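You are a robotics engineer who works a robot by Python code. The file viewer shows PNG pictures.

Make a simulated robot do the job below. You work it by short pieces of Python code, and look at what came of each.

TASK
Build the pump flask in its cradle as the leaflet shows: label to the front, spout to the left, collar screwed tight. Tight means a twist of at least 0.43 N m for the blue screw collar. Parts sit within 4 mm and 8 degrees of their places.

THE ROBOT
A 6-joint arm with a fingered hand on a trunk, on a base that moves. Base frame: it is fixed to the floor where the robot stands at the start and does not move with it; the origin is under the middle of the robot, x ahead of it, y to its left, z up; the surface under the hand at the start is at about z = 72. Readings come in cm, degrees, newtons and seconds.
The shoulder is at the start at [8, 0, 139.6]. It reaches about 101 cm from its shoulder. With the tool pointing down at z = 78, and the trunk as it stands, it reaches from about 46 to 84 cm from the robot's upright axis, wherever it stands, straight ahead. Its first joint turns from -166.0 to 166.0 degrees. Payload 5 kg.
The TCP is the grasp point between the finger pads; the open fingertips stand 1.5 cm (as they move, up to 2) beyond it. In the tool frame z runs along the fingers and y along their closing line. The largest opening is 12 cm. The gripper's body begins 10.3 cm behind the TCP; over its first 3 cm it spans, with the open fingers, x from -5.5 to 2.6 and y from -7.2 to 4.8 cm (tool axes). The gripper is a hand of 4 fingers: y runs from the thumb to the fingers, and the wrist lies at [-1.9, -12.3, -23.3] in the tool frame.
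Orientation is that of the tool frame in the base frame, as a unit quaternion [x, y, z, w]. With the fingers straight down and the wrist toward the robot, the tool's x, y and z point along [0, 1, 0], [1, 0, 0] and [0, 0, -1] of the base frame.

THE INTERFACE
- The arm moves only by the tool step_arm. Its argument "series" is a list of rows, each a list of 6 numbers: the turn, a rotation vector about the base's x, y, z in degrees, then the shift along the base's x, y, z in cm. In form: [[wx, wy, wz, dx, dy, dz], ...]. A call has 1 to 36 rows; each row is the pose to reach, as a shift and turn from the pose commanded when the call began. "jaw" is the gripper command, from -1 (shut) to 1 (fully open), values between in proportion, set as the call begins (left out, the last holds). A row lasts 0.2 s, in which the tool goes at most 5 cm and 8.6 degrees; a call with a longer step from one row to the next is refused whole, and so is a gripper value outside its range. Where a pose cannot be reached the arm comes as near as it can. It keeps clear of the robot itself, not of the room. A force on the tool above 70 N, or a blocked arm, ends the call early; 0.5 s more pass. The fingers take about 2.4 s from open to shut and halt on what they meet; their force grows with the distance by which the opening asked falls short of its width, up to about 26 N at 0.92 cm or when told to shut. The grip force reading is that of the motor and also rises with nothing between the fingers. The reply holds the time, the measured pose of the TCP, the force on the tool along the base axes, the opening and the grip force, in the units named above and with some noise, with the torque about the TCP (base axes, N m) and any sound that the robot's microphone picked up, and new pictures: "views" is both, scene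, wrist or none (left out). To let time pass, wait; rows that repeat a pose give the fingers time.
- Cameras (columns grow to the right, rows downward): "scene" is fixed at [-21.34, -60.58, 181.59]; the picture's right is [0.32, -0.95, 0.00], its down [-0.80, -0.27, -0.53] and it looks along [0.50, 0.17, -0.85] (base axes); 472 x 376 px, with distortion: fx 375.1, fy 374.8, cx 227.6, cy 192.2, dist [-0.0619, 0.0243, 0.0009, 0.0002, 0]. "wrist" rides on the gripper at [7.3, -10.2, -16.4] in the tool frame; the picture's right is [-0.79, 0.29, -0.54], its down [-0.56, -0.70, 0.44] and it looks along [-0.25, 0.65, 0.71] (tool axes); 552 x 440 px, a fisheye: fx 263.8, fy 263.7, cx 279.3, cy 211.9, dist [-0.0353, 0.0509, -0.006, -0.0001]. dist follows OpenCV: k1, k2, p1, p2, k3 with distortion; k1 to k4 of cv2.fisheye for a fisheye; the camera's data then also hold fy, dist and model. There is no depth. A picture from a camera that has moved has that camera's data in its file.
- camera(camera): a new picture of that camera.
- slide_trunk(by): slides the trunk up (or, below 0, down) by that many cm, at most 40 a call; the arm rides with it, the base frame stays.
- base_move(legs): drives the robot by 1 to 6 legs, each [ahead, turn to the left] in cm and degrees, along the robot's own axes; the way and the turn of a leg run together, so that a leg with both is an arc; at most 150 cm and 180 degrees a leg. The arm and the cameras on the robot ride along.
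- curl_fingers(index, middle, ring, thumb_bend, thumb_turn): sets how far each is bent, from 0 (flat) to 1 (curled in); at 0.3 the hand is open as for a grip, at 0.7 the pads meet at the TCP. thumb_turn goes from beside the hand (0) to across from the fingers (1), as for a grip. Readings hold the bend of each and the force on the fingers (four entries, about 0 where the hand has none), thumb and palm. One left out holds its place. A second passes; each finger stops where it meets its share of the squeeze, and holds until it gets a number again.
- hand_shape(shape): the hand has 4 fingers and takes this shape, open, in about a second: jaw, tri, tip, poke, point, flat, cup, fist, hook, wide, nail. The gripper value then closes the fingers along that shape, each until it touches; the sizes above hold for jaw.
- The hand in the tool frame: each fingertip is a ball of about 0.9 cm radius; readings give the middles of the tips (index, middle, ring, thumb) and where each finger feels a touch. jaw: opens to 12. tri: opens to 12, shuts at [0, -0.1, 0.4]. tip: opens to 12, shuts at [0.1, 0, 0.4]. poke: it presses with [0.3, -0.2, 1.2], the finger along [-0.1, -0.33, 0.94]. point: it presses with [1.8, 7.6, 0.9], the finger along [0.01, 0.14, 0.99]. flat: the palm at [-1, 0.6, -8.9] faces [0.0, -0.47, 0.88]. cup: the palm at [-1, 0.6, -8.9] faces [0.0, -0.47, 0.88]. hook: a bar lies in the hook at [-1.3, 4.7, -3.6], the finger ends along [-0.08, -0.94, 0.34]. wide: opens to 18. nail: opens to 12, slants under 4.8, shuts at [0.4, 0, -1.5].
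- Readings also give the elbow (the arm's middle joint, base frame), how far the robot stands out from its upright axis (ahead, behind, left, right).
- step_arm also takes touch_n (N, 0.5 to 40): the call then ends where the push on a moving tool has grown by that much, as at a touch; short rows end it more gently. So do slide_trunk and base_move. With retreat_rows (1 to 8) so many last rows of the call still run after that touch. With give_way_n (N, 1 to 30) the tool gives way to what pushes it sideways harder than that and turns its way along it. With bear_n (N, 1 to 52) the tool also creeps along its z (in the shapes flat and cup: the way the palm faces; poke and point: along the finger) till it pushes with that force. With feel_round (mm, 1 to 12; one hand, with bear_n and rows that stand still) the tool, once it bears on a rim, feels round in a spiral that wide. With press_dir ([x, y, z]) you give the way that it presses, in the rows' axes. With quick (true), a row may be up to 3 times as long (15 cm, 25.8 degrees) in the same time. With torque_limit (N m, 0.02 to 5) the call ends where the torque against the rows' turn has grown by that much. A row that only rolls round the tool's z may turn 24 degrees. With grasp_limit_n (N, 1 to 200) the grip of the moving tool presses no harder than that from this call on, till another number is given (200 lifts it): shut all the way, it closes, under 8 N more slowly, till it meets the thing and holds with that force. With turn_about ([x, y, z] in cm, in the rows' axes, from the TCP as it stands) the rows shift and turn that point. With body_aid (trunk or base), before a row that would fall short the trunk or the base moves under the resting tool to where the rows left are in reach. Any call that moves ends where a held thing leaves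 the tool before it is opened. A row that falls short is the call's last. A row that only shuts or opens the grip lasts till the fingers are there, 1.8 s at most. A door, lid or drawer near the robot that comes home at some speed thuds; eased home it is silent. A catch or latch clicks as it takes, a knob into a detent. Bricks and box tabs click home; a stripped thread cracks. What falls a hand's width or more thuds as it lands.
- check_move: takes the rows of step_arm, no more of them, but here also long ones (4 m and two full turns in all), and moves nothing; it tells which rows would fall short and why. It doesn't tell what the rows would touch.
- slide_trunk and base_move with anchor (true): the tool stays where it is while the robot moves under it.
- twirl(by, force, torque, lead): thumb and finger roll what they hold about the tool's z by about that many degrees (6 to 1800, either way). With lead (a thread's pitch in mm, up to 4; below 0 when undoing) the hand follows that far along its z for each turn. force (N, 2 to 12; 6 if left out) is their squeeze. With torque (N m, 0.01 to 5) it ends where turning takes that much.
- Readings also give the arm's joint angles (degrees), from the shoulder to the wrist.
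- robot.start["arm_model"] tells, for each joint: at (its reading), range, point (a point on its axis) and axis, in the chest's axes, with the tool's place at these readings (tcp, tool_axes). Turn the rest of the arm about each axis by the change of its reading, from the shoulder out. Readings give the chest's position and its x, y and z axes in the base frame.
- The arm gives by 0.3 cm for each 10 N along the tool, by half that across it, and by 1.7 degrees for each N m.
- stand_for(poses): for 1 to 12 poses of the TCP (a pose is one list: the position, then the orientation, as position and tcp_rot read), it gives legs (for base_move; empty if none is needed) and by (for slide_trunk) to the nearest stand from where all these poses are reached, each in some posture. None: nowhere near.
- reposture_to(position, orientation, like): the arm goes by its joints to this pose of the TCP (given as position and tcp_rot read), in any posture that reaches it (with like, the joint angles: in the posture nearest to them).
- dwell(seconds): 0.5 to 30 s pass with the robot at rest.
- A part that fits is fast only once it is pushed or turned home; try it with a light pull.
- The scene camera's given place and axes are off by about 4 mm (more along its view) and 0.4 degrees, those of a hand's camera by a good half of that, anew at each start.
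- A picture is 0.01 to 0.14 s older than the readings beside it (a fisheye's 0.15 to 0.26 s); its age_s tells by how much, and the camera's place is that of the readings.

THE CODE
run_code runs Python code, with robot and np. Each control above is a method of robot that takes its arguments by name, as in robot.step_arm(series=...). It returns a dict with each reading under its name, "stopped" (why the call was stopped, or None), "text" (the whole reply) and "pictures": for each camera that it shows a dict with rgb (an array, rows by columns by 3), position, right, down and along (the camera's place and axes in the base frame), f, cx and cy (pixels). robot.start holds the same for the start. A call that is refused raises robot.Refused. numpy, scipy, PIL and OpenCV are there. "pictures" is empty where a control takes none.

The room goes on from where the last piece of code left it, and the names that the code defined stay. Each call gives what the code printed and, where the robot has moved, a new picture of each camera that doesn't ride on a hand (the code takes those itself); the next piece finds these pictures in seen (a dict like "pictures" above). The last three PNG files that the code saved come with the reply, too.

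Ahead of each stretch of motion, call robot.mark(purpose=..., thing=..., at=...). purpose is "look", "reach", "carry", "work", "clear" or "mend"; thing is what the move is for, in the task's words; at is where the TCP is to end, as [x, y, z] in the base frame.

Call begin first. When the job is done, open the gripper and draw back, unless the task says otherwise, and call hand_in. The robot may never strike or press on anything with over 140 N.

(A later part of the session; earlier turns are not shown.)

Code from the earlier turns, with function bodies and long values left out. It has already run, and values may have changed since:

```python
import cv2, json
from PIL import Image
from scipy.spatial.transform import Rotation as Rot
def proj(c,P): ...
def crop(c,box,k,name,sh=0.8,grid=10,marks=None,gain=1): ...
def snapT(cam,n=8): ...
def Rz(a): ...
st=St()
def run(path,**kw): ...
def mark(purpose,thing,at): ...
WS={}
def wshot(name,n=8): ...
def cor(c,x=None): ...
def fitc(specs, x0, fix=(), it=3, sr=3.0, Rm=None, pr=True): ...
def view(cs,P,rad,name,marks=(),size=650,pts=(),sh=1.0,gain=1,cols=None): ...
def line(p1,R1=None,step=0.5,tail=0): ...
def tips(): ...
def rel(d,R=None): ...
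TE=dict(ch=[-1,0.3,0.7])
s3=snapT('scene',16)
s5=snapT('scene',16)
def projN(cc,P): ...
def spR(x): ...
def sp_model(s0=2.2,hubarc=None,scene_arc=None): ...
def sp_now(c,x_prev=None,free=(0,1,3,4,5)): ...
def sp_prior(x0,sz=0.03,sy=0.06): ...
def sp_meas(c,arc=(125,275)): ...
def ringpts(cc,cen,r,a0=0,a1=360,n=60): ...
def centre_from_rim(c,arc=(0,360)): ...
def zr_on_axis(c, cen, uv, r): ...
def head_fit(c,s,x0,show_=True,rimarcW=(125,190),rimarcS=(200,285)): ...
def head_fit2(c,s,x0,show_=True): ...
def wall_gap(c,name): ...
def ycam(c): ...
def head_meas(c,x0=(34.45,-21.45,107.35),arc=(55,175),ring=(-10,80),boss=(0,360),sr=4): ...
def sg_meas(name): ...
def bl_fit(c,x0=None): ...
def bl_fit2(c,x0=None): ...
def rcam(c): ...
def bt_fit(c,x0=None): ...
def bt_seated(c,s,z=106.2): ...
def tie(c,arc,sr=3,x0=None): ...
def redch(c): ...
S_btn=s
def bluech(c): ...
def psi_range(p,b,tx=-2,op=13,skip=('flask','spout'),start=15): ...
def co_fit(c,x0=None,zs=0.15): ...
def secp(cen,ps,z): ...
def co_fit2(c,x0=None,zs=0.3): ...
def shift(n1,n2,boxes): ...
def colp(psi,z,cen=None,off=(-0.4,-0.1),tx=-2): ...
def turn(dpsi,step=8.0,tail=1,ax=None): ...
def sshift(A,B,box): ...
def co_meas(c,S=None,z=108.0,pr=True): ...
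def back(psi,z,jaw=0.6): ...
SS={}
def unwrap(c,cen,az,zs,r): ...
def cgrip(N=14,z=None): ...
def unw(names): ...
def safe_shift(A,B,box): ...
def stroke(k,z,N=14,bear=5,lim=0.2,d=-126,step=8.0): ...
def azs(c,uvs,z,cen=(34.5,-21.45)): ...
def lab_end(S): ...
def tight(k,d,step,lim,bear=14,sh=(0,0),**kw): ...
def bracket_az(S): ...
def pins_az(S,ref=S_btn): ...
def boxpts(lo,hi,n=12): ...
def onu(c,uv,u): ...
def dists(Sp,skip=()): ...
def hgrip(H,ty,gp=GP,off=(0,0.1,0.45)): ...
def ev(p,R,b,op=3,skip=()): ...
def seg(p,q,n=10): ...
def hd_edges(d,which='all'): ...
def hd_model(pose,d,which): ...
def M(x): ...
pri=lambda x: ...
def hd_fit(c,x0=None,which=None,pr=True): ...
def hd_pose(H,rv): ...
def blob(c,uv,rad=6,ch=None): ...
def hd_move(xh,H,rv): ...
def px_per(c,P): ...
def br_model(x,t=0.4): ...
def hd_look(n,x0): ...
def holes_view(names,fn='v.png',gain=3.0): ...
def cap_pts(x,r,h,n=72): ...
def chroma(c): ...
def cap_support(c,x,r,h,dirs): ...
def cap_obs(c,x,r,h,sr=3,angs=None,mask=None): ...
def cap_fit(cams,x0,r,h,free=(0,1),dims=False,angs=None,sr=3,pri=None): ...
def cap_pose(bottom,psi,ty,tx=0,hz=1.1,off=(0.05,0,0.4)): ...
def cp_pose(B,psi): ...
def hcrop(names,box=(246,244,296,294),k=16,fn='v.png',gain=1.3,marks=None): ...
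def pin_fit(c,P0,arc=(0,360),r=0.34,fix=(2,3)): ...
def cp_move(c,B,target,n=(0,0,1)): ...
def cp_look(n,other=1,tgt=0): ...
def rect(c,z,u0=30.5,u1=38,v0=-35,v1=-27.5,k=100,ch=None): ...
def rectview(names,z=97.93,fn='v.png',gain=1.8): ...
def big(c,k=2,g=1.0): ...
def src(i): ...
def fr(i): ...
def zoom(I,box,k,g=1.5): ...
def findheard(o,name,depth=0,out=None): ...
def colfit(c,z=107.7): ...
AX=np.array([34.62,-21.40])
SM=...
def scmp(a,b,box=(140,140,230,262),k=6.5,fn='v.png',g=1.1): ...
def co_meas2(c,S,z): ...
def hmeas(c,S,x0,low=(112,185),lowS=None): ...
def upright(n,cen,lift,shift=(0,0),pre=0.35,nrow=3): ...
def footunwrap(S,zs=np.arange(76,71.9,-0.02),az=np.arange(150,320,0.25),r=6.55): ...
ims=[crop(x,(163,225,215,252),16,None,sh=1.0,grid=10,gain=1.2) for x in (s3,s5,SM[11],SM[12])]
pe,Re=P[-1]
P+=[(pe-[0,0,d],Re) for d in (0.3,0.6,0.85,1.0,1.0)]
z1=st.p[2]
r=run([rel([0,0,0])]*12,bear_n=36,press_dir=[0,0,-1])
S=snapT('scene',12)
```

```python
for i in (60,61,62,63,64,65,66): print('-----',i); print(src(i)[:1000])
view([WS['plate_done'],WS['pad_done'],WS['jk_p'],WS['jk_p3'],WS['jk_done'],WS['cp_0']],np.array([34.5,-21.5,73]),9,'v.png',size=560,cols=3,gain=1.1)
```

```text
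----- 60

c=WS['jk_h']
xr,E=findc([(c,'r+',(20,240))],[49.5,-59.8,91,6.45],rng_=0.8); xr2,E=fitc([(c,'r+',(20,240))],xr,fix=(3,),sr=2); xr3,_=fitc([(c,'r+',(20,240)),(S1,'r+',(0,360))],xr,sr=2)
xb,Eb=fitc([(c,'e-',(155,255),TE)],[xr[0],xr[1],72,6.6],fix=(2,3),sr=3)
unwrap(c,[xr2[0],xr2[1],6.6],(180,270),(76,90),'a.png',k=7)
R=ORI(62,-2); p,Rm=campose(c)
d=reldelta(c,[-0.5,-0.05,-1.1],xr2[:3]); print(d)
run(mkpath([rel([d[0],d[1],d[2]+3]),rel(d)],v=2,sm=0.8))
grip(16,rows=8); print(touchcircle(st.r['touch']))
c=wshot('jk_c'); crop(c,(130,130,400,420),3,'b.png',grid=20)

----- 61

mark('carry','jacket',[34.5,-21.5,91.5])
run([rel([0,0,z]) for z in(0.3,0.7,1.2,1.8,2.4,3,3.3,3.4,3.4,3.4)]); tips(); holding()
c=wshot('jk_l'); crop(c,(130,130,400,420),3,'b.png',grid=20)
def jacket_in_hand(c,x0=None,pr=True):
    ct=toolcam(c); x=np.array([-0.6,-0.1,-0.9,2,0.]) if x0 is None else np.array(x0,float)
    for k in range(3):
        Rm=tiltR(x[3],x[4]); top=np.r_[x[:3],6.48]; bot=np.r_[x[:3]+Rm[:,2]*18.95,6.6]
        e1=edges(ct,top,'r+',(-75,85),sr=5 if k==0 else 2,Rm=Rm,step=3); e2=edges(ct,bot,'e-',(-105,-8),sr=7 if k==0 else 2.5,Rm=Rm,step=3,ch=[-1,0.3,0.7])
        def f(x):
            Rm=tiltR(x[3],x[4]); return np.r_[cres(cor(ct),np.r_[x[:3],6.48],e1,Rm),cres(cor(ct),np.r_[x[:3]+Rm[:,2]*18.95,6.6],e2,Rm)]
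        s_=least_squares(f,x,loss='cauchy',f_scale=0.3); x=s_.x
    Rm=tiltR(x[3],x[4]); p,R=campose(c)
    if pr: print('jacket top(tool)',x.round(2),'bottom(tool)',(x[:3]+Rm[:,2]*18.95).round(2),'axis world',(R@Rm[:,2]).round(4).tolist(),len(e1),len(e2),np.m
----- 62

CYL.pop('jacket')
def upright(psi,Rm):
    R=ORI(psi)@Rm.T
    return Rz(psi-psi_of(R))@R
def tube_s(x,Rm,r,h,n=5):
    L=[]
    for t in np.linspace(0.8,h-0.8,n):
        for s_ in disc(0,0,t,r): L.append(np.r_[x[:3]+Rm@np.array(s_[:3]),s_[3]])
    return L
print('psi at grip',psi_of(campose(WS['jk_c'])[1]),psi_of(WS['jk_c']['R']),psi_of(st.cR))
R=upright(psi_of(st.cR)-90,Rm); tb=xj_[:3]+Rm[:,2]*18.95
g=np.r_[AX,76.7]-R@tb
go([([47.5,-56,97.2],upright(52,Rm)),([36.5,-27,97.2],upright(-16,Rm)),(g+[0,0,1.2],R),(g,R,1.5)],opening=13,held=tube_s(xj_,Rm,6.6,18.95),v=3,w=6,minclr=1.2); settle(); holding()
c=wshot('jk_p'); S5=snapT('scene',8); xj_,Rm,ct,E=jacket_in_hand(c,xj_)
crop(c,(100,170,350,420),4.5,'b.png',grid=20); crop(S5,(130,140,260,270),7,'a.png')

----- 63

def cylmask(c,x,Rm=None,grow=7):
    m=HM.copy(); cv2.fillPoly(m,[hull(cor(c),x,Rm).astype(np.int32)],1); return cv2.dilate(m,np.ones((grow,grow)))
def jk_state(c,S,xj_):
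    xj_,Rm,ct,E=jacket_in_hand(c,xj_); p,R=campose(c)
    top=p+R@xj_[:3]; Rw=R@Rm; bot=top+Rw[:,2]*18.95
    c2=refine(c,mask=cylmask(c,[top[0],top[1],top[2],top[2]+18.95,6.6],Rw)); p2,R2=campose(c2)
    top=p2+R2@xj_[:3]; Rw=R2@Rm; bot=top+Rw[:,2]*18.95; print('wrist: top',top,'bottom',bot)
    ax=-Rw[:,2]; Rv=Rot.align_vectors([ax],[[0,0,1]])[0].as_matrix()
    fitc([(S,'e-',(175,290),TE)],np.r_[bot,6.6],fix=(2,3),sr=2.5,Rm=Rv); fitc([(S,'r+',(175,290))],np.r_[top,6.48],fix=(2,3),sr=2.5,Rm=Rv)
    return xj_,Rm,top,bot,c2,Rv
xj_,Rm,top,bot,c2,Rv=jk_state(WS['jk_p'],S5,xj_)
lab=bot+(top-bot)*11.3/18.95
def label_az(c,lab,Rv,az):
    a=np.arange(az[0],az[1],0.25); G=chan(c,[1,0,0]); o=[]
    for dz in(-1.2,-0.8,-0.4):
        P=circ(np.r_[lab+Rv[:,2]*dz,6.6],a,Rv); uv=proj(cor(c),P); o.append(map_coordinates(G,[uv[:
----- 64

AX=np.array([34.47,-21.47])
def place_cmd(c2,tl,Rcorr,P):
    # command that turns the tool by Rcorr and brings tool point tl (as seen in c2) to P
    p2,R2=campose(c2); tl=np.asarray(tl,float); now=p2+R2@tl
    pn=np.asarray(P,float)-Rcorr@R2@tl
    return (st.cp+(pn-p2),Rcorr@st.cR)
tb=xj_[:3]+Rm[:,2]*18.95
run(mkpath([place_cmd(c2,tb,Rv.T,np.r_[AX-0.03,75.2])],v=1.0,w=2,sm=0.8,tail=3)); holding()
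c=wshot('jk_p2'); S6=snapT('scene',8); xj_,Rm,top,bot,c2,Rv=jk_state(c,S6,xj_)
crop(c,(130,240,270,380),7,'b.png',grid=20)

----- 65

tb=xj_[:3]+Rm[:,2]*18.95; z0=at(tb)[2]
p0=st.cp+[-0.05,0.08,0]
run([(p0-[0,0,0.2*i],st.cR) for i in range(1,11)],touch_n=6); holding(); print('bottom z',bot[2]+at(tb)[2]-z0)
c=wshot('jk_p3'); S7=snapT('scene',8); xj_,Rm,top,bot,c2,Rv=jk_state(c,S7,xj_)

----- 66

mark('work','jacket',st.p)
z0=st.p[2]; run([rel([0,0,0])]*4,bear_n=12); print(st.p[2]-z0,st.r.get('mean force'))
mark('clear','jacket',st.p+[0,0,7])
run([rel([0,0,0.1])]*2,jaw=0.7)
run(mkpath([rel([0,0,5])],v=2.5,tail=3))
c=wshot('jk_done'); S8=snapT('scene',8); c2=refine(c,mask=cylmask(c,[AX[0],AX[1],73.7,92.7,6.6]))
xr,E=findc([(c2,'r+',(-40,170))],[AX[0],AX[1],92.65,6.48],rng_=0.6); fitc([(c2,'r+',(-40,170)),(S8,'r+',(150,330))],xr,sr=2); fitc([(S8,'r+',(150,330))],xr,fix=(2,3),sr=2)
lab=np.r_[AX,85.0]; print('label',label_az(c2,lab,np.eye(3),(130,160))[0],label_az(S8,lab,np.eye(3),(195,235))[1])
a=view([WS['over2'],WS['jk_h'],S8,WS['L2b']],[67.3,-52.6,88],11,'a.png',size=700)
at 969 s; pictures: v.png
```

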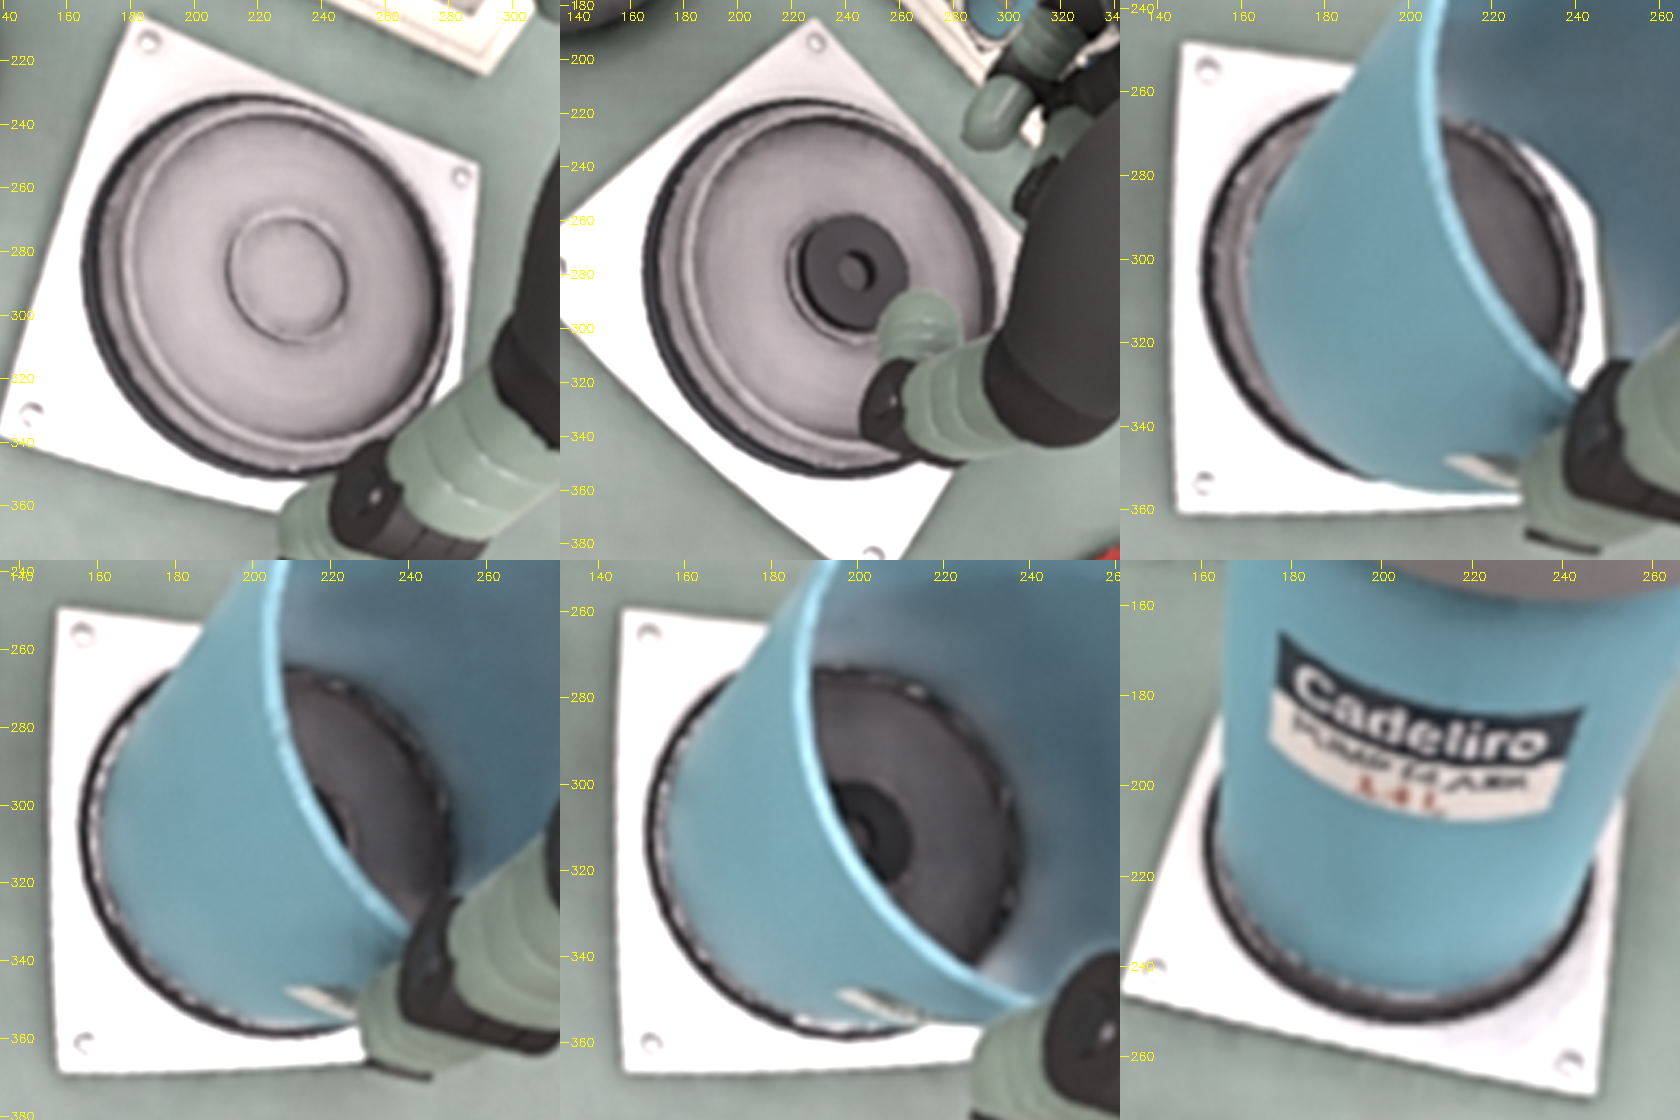

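```python
def footprof(S,az,cam=None):
    rr=np.arange(5.6,8.01,0.1); A,Rr=np.meshgrid(np.radians(np.arange(az[0],az[1],1.0)),rr)
    uv=proj(cor(S),np.stack([34.5+Rr*np.cos(A),-21.47+Rr*np.sin(A),73.3+0*A],-1).reshape(-1,3)).reshape(A.shape+(2,)).astype(np.float32)
    I=cv2.remap(S['rgb'].astype(np.float32),uv[...,0],uv[...,1],cv2.INTER_CUBIC); return rr,I.mean(1)
from PIL import ImageDraw
def plot(series,fn,W=700,H=450):
    im=Image.new('RGB',(W*len(series),H),'white'); d=ImageDraw.Draw(im)
    for j,(title,L) in enumerate(series):
        d.text((j*W+10,5),title,fill='black')
        for k,(nm,x,y,col) in enumerate(L):
            d.line([(j*W+(a-x[0])/(x[-1]-x[0])*(W-20)+10,H-b/256*H) for a,b in zip(x,y)],fill=col,width=2); d.text((j*W+10,20+12*k),nm,fill=col)
        for a in np.arange(6,8.1,0.5): d.text((j*W+(a-x[0])/(x[-1]-x[0])*(W-20)+5,H-12),'%.1f'%a,fill='black')
    im.save(fn)
ser=[]
for az in ((175,205),(205,240),(240,270)):
    L=[]
    for nm,S_,col in (('s3',s3,'green'),('s5 lifted',s5,'lime'),('SM11',SM[11],'blue'),('SM12 lifted',SM[12],'red'),('SM15',SM[15],'black'),('S_btn',S_btn,'orange')):
        rr,I=footprof(S_,az); L.append((nm,rr,I[:,0],col))
    ser.append((str(az),L))
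plot(ser,'v.png',W=560)
for k in (46,47): co_meas2(WS['co_%d'%k],SS[k],107.7)
for k in (1,9,10,11,12,14,15): print(k,end=' '); co_meas2(WS['m%d'%k],SM[k],107.7)
```

```text
fit [ 34.45 -21.61 107.64  -0.04   0.86] [] normal [0.015, 0.001, 1.0] [(30, 0.13), (19, 0.34), (17, 0.51), (45, 0.15), (32, 0.6)]
fit [ 34.54 -21.53 107.7    0.36   0.83] [] normal [0.015, -0.006, 1.0] [(31, 0.12), (18, 0.29), (17, 0.46), (45, 0.11), (32, 0.65)]
1 fit [ 34.67 -21.3  107.72   1.82   1.84] [] normal [0.032, -0.032, 0.999] [(30, 0.13), (19, 0.79), (16, 0.68), (45, 0.24), (32, 0.25)]
9 fit [ 34.67 -21.23 107.67   2.37   1.37] [] normal [0.024, -0.041, 0.999] [(30, 0.12), (19, 0.74), (16, 0.31), (45, 0.24), (32, 0.26)]
10 fit [ 34.61 -21.34 107.53  -0.84   1.2 ] [] normal [0.021, 0.015, 1.0] [(31, 0.13), (19, 0.37), (17, 0.51), (45, 0.13), (32, 0.36)]
11 fit [ 34.59 -21.35 107.63   1.42   1.75] [] normal [0.031, -0.025, 0.999] [(30, 0.12), (19, 0.61), (15, 0.52), (45, 0.12), (32, 0.26)]
12 fit [ 34.62 -21.39 108.23   1.36   1.63] [] normal [0.028, -0.024, 0.999] [(30, 0.12), (19, 0.66), (16, 0.51), (45, 0.13), (32, 0.26)]
14 fit [ 34.53 -21.39 107.64   0.68   1.99] [] normal [0.035, -0.012, 0.999] [(30, 0.13), (19, 0.78), (20, 0.54), (45, 0.12), (32, 0.36)]
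15 fit [ 34.61 -21.41 107.59  -0.26   1.23] [] normal [0.021, 0.004, 1.0] [(31, 0.11), (19, 0.52), (19, 0.83), (45, 0.13), (32, 0.3)]
at 969 s; pictures: v.png
```

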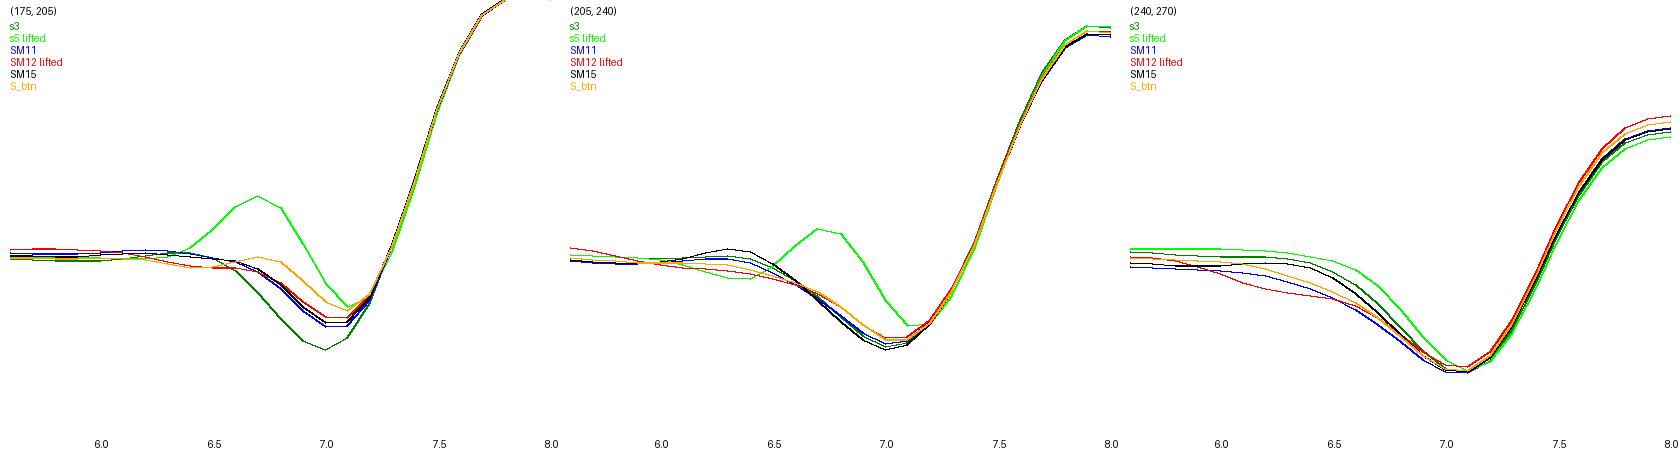

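```python
zq=st.p[2]; Pq=st.cp.copy()
def peak(S):
    rr,I=footprof(S,(180,235)); return round(float(I[10:14,0].max()),1)
print('ref peaks',peak(s5),peak(SM[12]),peak(SM[11]))
r=run([rel([0,-0.03*min(1,z),z]) for z in (0.5,1.0,1.5,1.9,2.25,2.55,2.8,2.8,2.8,2.8)]); print('rose',round(st.p[2]-zq,2),st.r.get('mean force'),st.r.get('touch'))
S=snapT('scene',5); SM[16]=S; c=wshot('m16',3); print('peak',peak(S))
scmp(SM[15],SM[16])
ims=[crop(x,(163,225,215,252),16,None,sh=1.0,grid=10,gain=1.2) for x in (SM[15],SM[16])]
Image.fromarray(np.hstack(ims)).save('a.png')
```

```text
ref peaks 135.5 97.6 99.0
t971.1 p [ 34.77 -21.12 108.11] psi -1.4 z [0.042, 0.003, -0.999] F [-1.46 -0.37 -6.9 ] M [ 0.12  0.18 -0.01] w 11.49 g 24.4 ff [14.1, 8.1, 2.9, 0.0, 25.5, 0.0] stop: None | []
rose 0.86 [-0.78, -0.25, -7.58] [[0.83, 6.08, 0.19], [-1.37, 6.21, 0.36], [-3.44, 5.76, 0.17], [0.02, -6.24, -0.36]]
peak 96.2
at 971 s; pictures: scene, v.png, a.png
```

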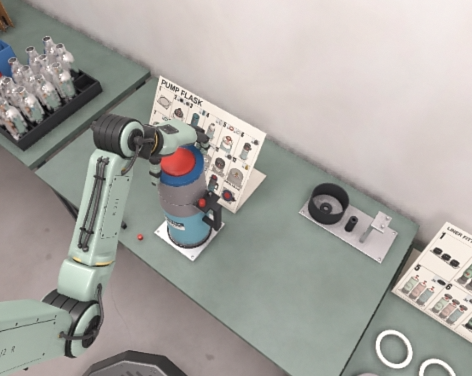

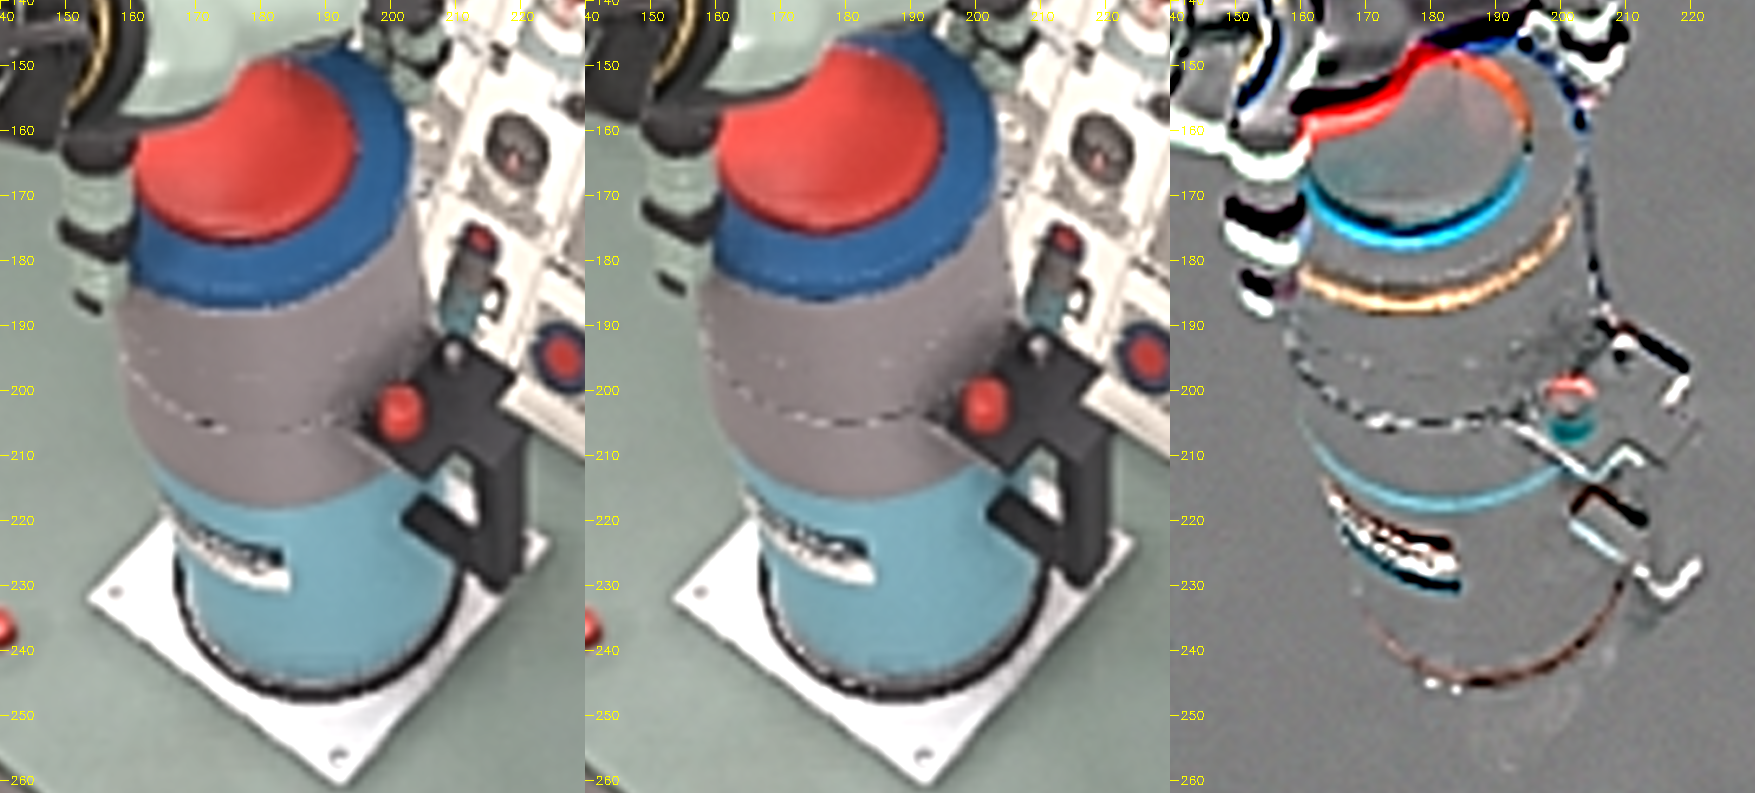

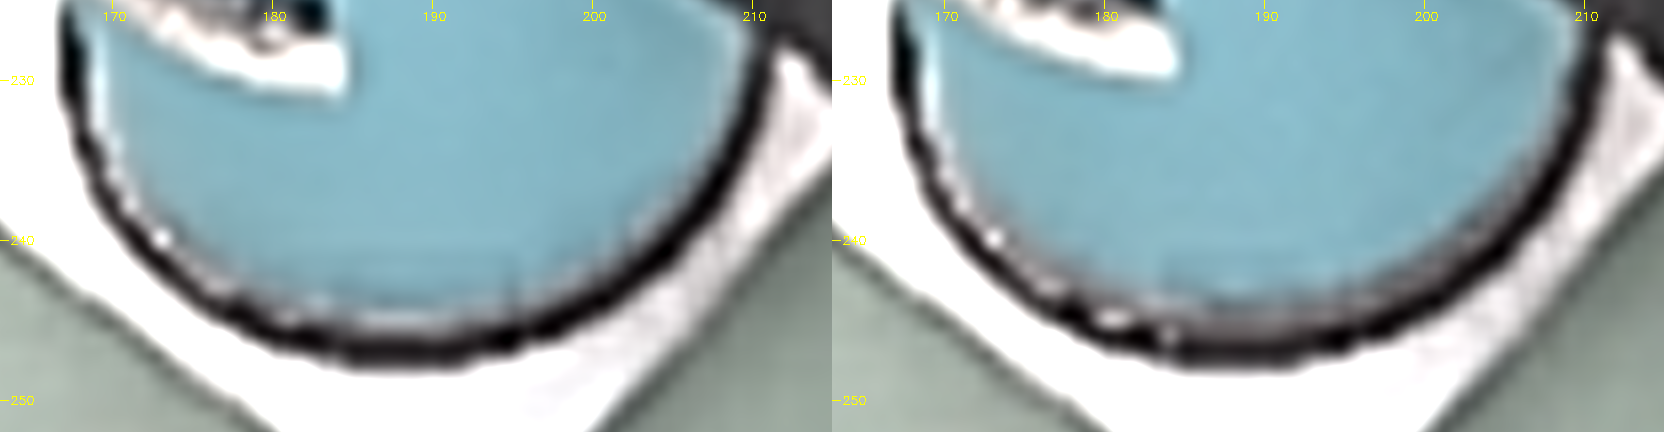

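```python
Q=Rot.from_rotvec(np.radians([0.15,0.35,0])).as_matrix(); Z=Rz(-1.3); c0=np.r_[AX,0]
pb=c0+Z@(st.cp-c0); Rb=Z@Q@st.cR; zl=st.p[2]
r=run([(pb+[0,0,d],Rb) for d in (0.4,0.8,1.1,1.1)]); print('rose',round(st.p[2]-zl,2),st.r.get('touch'))
S=snapT('scene',2); SM[17]=S
r=run([(pb+[0,0,d],Rb) for d in (0.7,0.3,-0.1,-0.4,-0.7,-1.0,-1.3,-1.5)],touch_n=11); print('height',round(st.p[2]-zl,2),st.r.get('touch'))
S=snapT('scene',12); SM[18]=S; c=wshot('m18',6); print('label',lab_end(S))
co_meas2(c,S,107.7)
scmp(SM[15],SM[18])
ims=[crop(x,(163,225,215,252),11,None,sh=1.0,grid=10,gain=1.2) for x in (SM[15],SM[17],SM[18])]
Image.fromarray(np.hstack(ims)).save('a.png')
```

```text
t972.1 p [ 34.59 -21.05 109.07] psi -2.6 z [0.034, 0.009, -0.999] F [-0.22  0.03 -7.6 ] M [ 0.07  0.16 -0.03] w 11.4 g 24.0 ff [12.0, 7.2, 2.0, 0.1, 21.4, 0.1] stop: None | []
rose 0.96 [[0.82, 6.01, 0.26], [-1.38, 6.06, 0.45], [-3.4, 5.59, 0.27], [-0.29, -6.47, 0.28]]
t973.4 p [ 34.77 -21.08 109.09] psi -2.6 z [0.029, 0.005, -1.0] F [ 0.45  0.88 -4.  ] M [0.12 0.2  0.01] w 11.44 g 23.9 ff [12.8, 7.2, 2.0, 0.0, 21.9, 0.0] stop: stopped in row 4: the force on the tool changed by as much as was asked; the commanded pose now lies on the row's line, as far along as the tool got | []
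height 0.98 [[0.83, 6.0, 0.3], [-1.39, 6.13, 0.48], [-3.34, 5.67, 0.34], [-0.08, -6.46, 0.28]]
label 195.9
fit [ 34.5  -21.49 108.61  -0.19  -0.34] [] normal [-0.006, 0.003, 1.0] [(30, 0.12), (19, 0.26), (16, 0.5), (45, 0.13), (32, 0.37)]
at 973 s; pictures: scene, v.png, a.png
```

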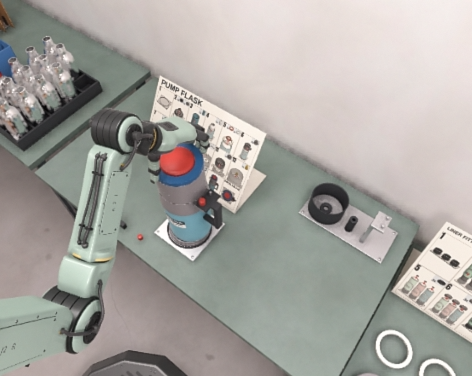

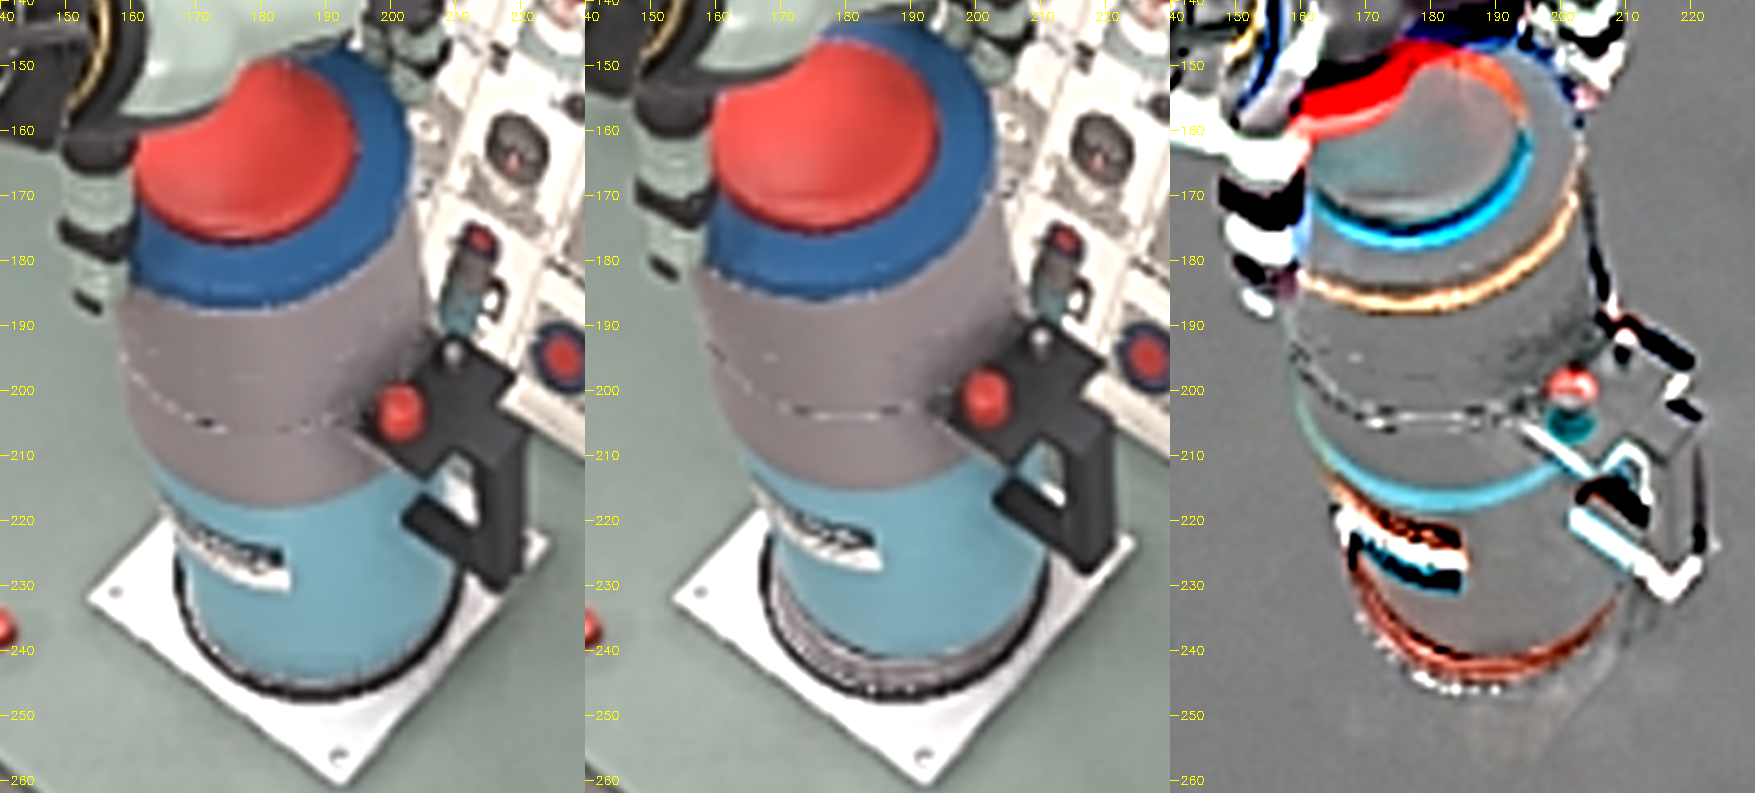

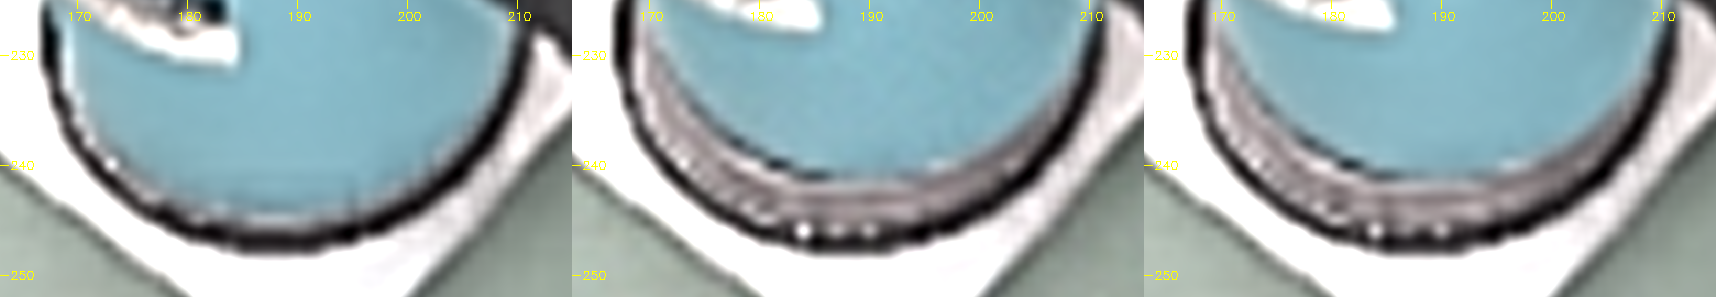

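```python
mark('mend','jacket',[34.8,-21.1,107.2])
run([rel([0,0,-0.12]),rel([0,0,-0.2]),rel([0,0,-0.2])]); print(st.r.get('mean force'))
run([(st.cp,st.cR)],jaw=0.47)
p1=st.cp+[0.0,0,-0.85]
run(line(p1,step=0.3,tail=1)); print(st.r.get('touch'))
r=run([(p1,st.cR)]*4,jaw=-1,grasp_limit_n=16); print(st.r.get('touch'),st.r.get('mean force'),st.r['fingertips'])
S=snapT('scene',12); SM[19]=S; c=wshot('m19',8)
co_meas2(c,S,108.5)
def footfit(c,S,z,x0=(35.0,-21.4)):
    a=fitc([(S,'e-',(175,290),TE)],[*x0,z,6.6],fix=(2,3),sr=3)[0]
    b=fitc([(c,'e-',(115,200),TE)],[*x0,z,6.6],fix=(2,3),sr=4)[0]
    ab=fitc([(S,'e-',(175,290),TE),(c,'e-',(115,200),TE)],[*x0,z,6.6],fix=(3,),sr=3)[0]
    return a,b,ab
print('ref seated'); footfit(WS['m15'],SM[15],73.7,(34.5,-21.45)); footfit(WS['m11'],SM[11],73.7,(34.5,-21.45))
print('now'); footfit(WS['m18'],SM[18],74.65); footfit(c,S,74.6)
scmp(SM[15],SM[19])
ims=[crop(cor(WS[n]),(130,270,225,370),8,None,sh=0.8,grid=10,gain=1.0) for n in ('m15','m19')]
Image.fromarray(np.hstack(ims)).save('w.png')
```

```text
t974.2 p [ 34.76 -21.14 109.13] psi -2.6 z [0.03, 0.007, -1.0] F [ 0.26  0.82 -0.4 ] M [ 0.07  0.29 -0.01] w 11.44 g 24.0 ff [13.5, 7.2, 2.0, 0.0, 22.9, 0.0] stop: None | []
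None
t977.2 p [ 34.7  -21.09 109.4 ] psi -2.8 z [0.037, 0.002, -0.999] F [ 0.15 -0.79  2.4 ] M [-0.02 -0.19 -0.01] w 13.34 g 0.0 ff [0.0, 2.1, 0.0, 0.0, 0.1, 0.0] stop: None | []
t978.6 p [ 35.08 -21.19 108.98] psi -2.7 z [0.079, -0.002, -0.997] F [-0.12  0.38 14.4 ] M [-0.29 -1.2  -0.05] w 13.33 g 0.0 ff [1.8, 12.6, 0.0, 0.1, 0.0, 0.0] stop: None | []
[[0.87, 7.18, 0.64], [-1.76, 8.03, 0.96], None, None]
t984.7 p [ 34.92 -21.05 109.32] psi -2.8 z [0.087, 0.009, -0.996] F [-0.94  1.59 22.2 ] M [ 0.01 -1.26  0.  ] w 6.54 g 16.0 ff [14.7, 6.2, 0.0, 0.0, 0.2, 0.1] stop: None | []
[[1.08, 5.67, 1.36], [-1.77, 6.08, 1.45], None, None] [-0.13, -0.04, 17.53] [[0.78, 5.31, 0.58], [-1.38, 5.97, 0.42], [-3.46, 6.21, 0.1], [0.3, -0.73, -0.13]]
fit [ 33.77 -21.15 110.54  -5.56   8.49] [] normal [0.148, 0.096, 0.984] [(0, None), (1, 0.04), (4, 0.66), (12, 0.61), (0, None)]
ref seated
circle [34.71, -21.373, 73.7, 6.6] [(29, 0.0)]
circle [34.698, -21.408, 73.7, 6.6] [(22, 0.01)]
circle [34.688, -21.402, 73.783, 6.6] [(29, 0.0), (22, 0.01)]
circle [34.677, -21.358, 73.7, 6.6] [(29, 0.0)]
circle [34.666, -21.421, 73.7, 6.6] [(22, 0.11)]
circle [34.647, -21.414, 73.836, 6.6] [(29, 0.01), (22, 0.12)]
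now
circle [35.561, -21.316, 74.65, 6.6] [(29, 0.01)]
circle [35.364, -21.306, 74.65, 6.6] [(22, 0.1)]
circle [35.352, -21.3, 74.865, 6.6] [(29, 0.24), (22, 0.06)]
circle [35.827, -21.189, 74.6, 6.6] [(29, 0.12)]
circle [35.443, -21.085, 74.6, 6.6] [(22, 0.15)]
circle [35.421, -21.083, 74.931, 6.6] [(29, 0.62), (22, 0.12)]
at 985 s; pictures: scene, v.png, w.png
```

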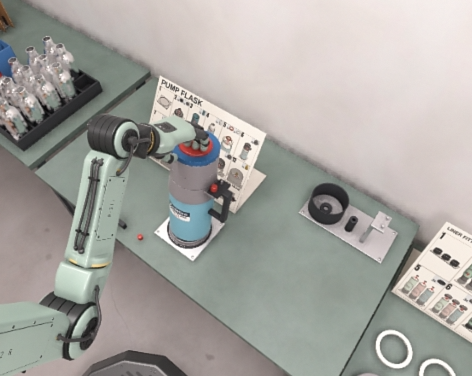

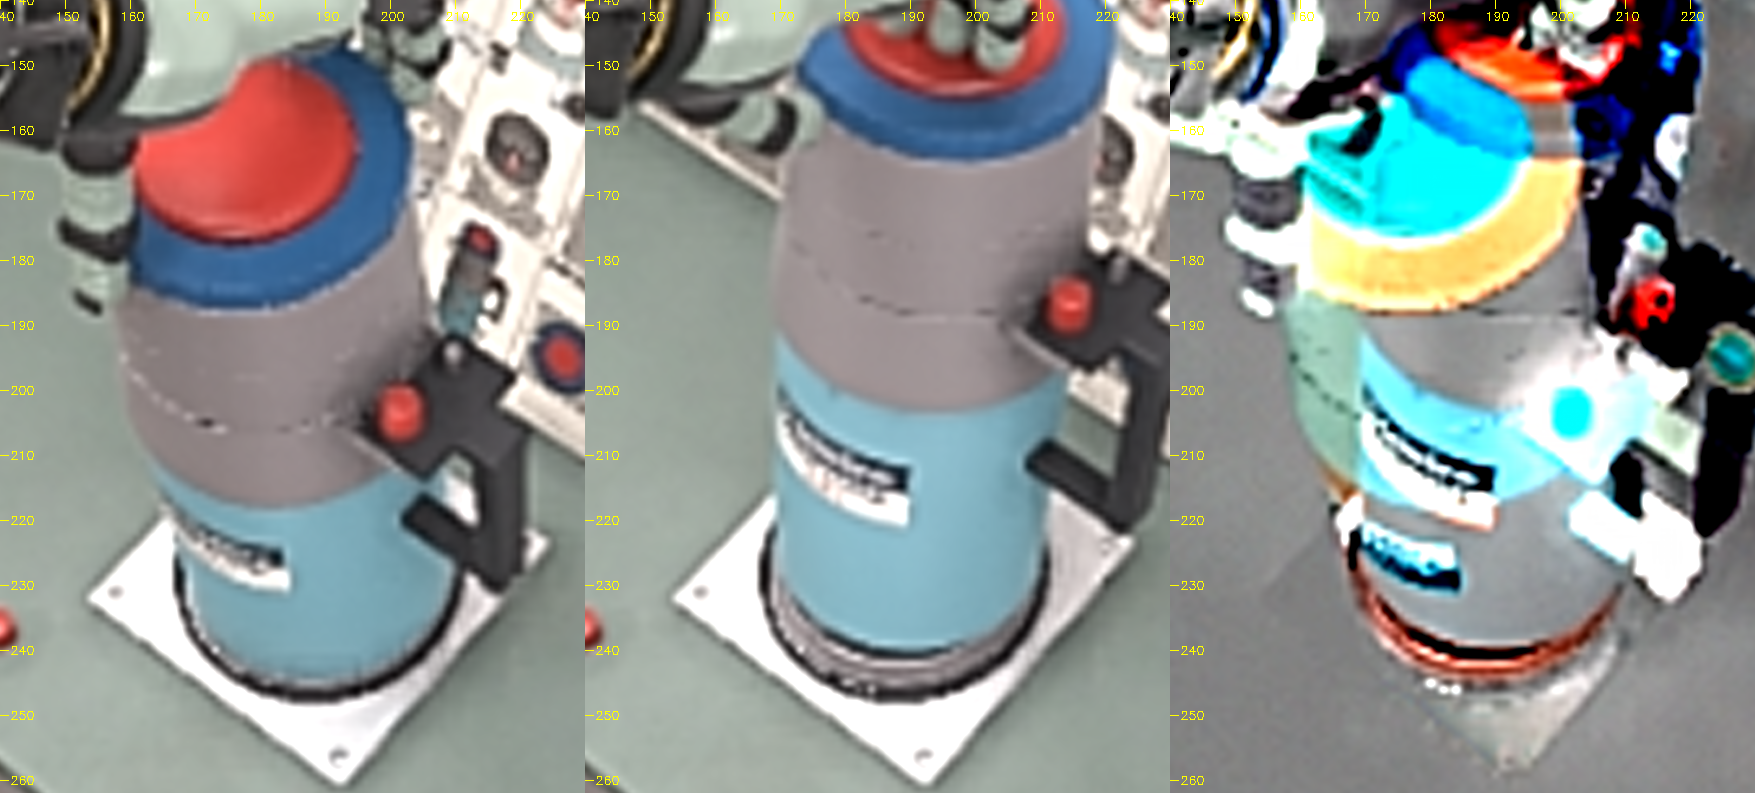

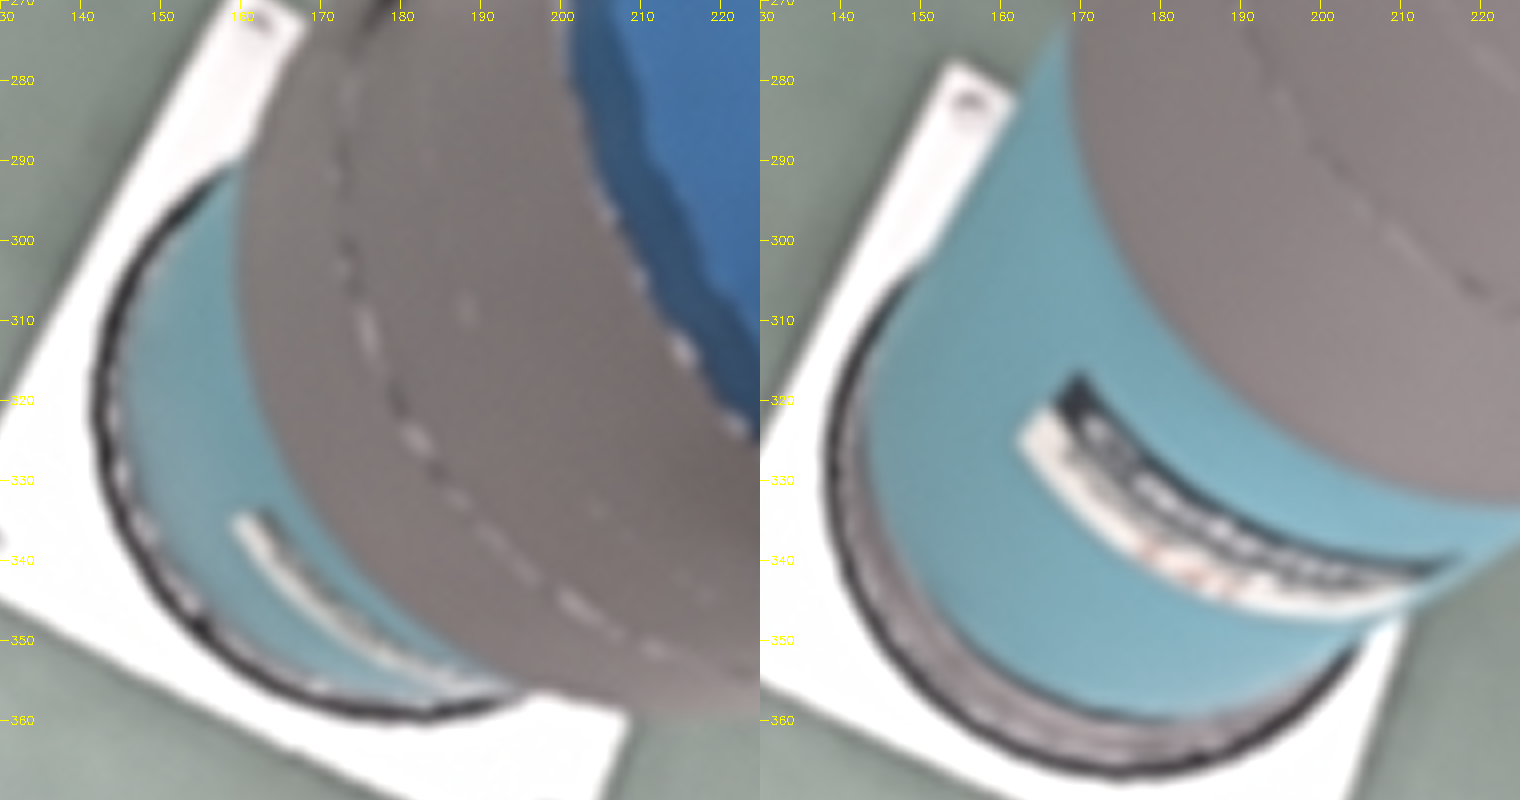

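```python
c=wshot('m20',6); S=snapT('scene',8); SM[20]=S
Image.fromarray(big(c,2.6)).save('w.png')
Image.fromarray(crop(S,(120,100,270,270),7,None,sh=0.8,grid=10,gain=1.1)).save('v.png')
print(st.r['text']); print(st.cp,st.p)
print(safe_shift(SM[19],SM[20],(170,160,225,215)))
T=tips()
```

```text
clock: 984.7
position: [26.71, -30.81, 109.32]
tcp_rot: [0.822, 0.567, 0.03, 0.032]
ft_force: [-0.4, 1.8, 22.2]
mean force: [-0.13, -0.04, 17.53]
ft_torque: [-0.38, -1.2, 0.0]
gripper_width: 6.54
gripper_force: 16.0
shape: wide
bend: [0.4, 0.36, 0.35, 0.65, 1.0]
finger forces: [14.7, 6.2, 0.0, 0.0, 0.2, 0.1]
fingertips: [[0.78, 5.31, 0.58], [-1.38, 5.97, 0.42], [-3.46, 6.21, 0.1], [0.3, -0.73, -0.13]]
touch: [[1.08, 5.67, 1.36], [-1.77, 6.08, 1.45], -, -]
joint angles: [-20.8, 12.9, 0.0, 113.9, -14.6, -87.2, 18.5]
elbow: [-16.61, -28.98, 114.34]
joints allow a turn about the tool's z of: [60.0, -110.0]
trunk travel left (down, up): [-80.9, 3.1]
robot x, y, heading: [-37.0, -26.96, -19.0]
stands out: [70.3, 29.6, 33.8, 33.8]
chest position: [-37.4, -26.65, 153.06]
chest axes: [[0.947, -0.3211, 0.0023], [0.3211, 0.9471, 0.0004], [-0.0023, 0.0004, 1.0]]
stops so far: 1
[ 34.77 -21.08 108.04] [ 34.92 -21.05 109.32]
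[-0.67  1.13]
tips tool [[0.78, 5.31, 0.58], [-1.38, 5.97, 0.42], [-3.46, 6.21, 0.1], [0.3, -0.73, -0.13]]
tips world [[40.27, -20.45, 109.28], [40.81, -22.64, 109.47], [40.92, -24.73, 109.78], [34.17, -20.65, 109.47]]
at 989 s; pictures: w.png, v.png
```

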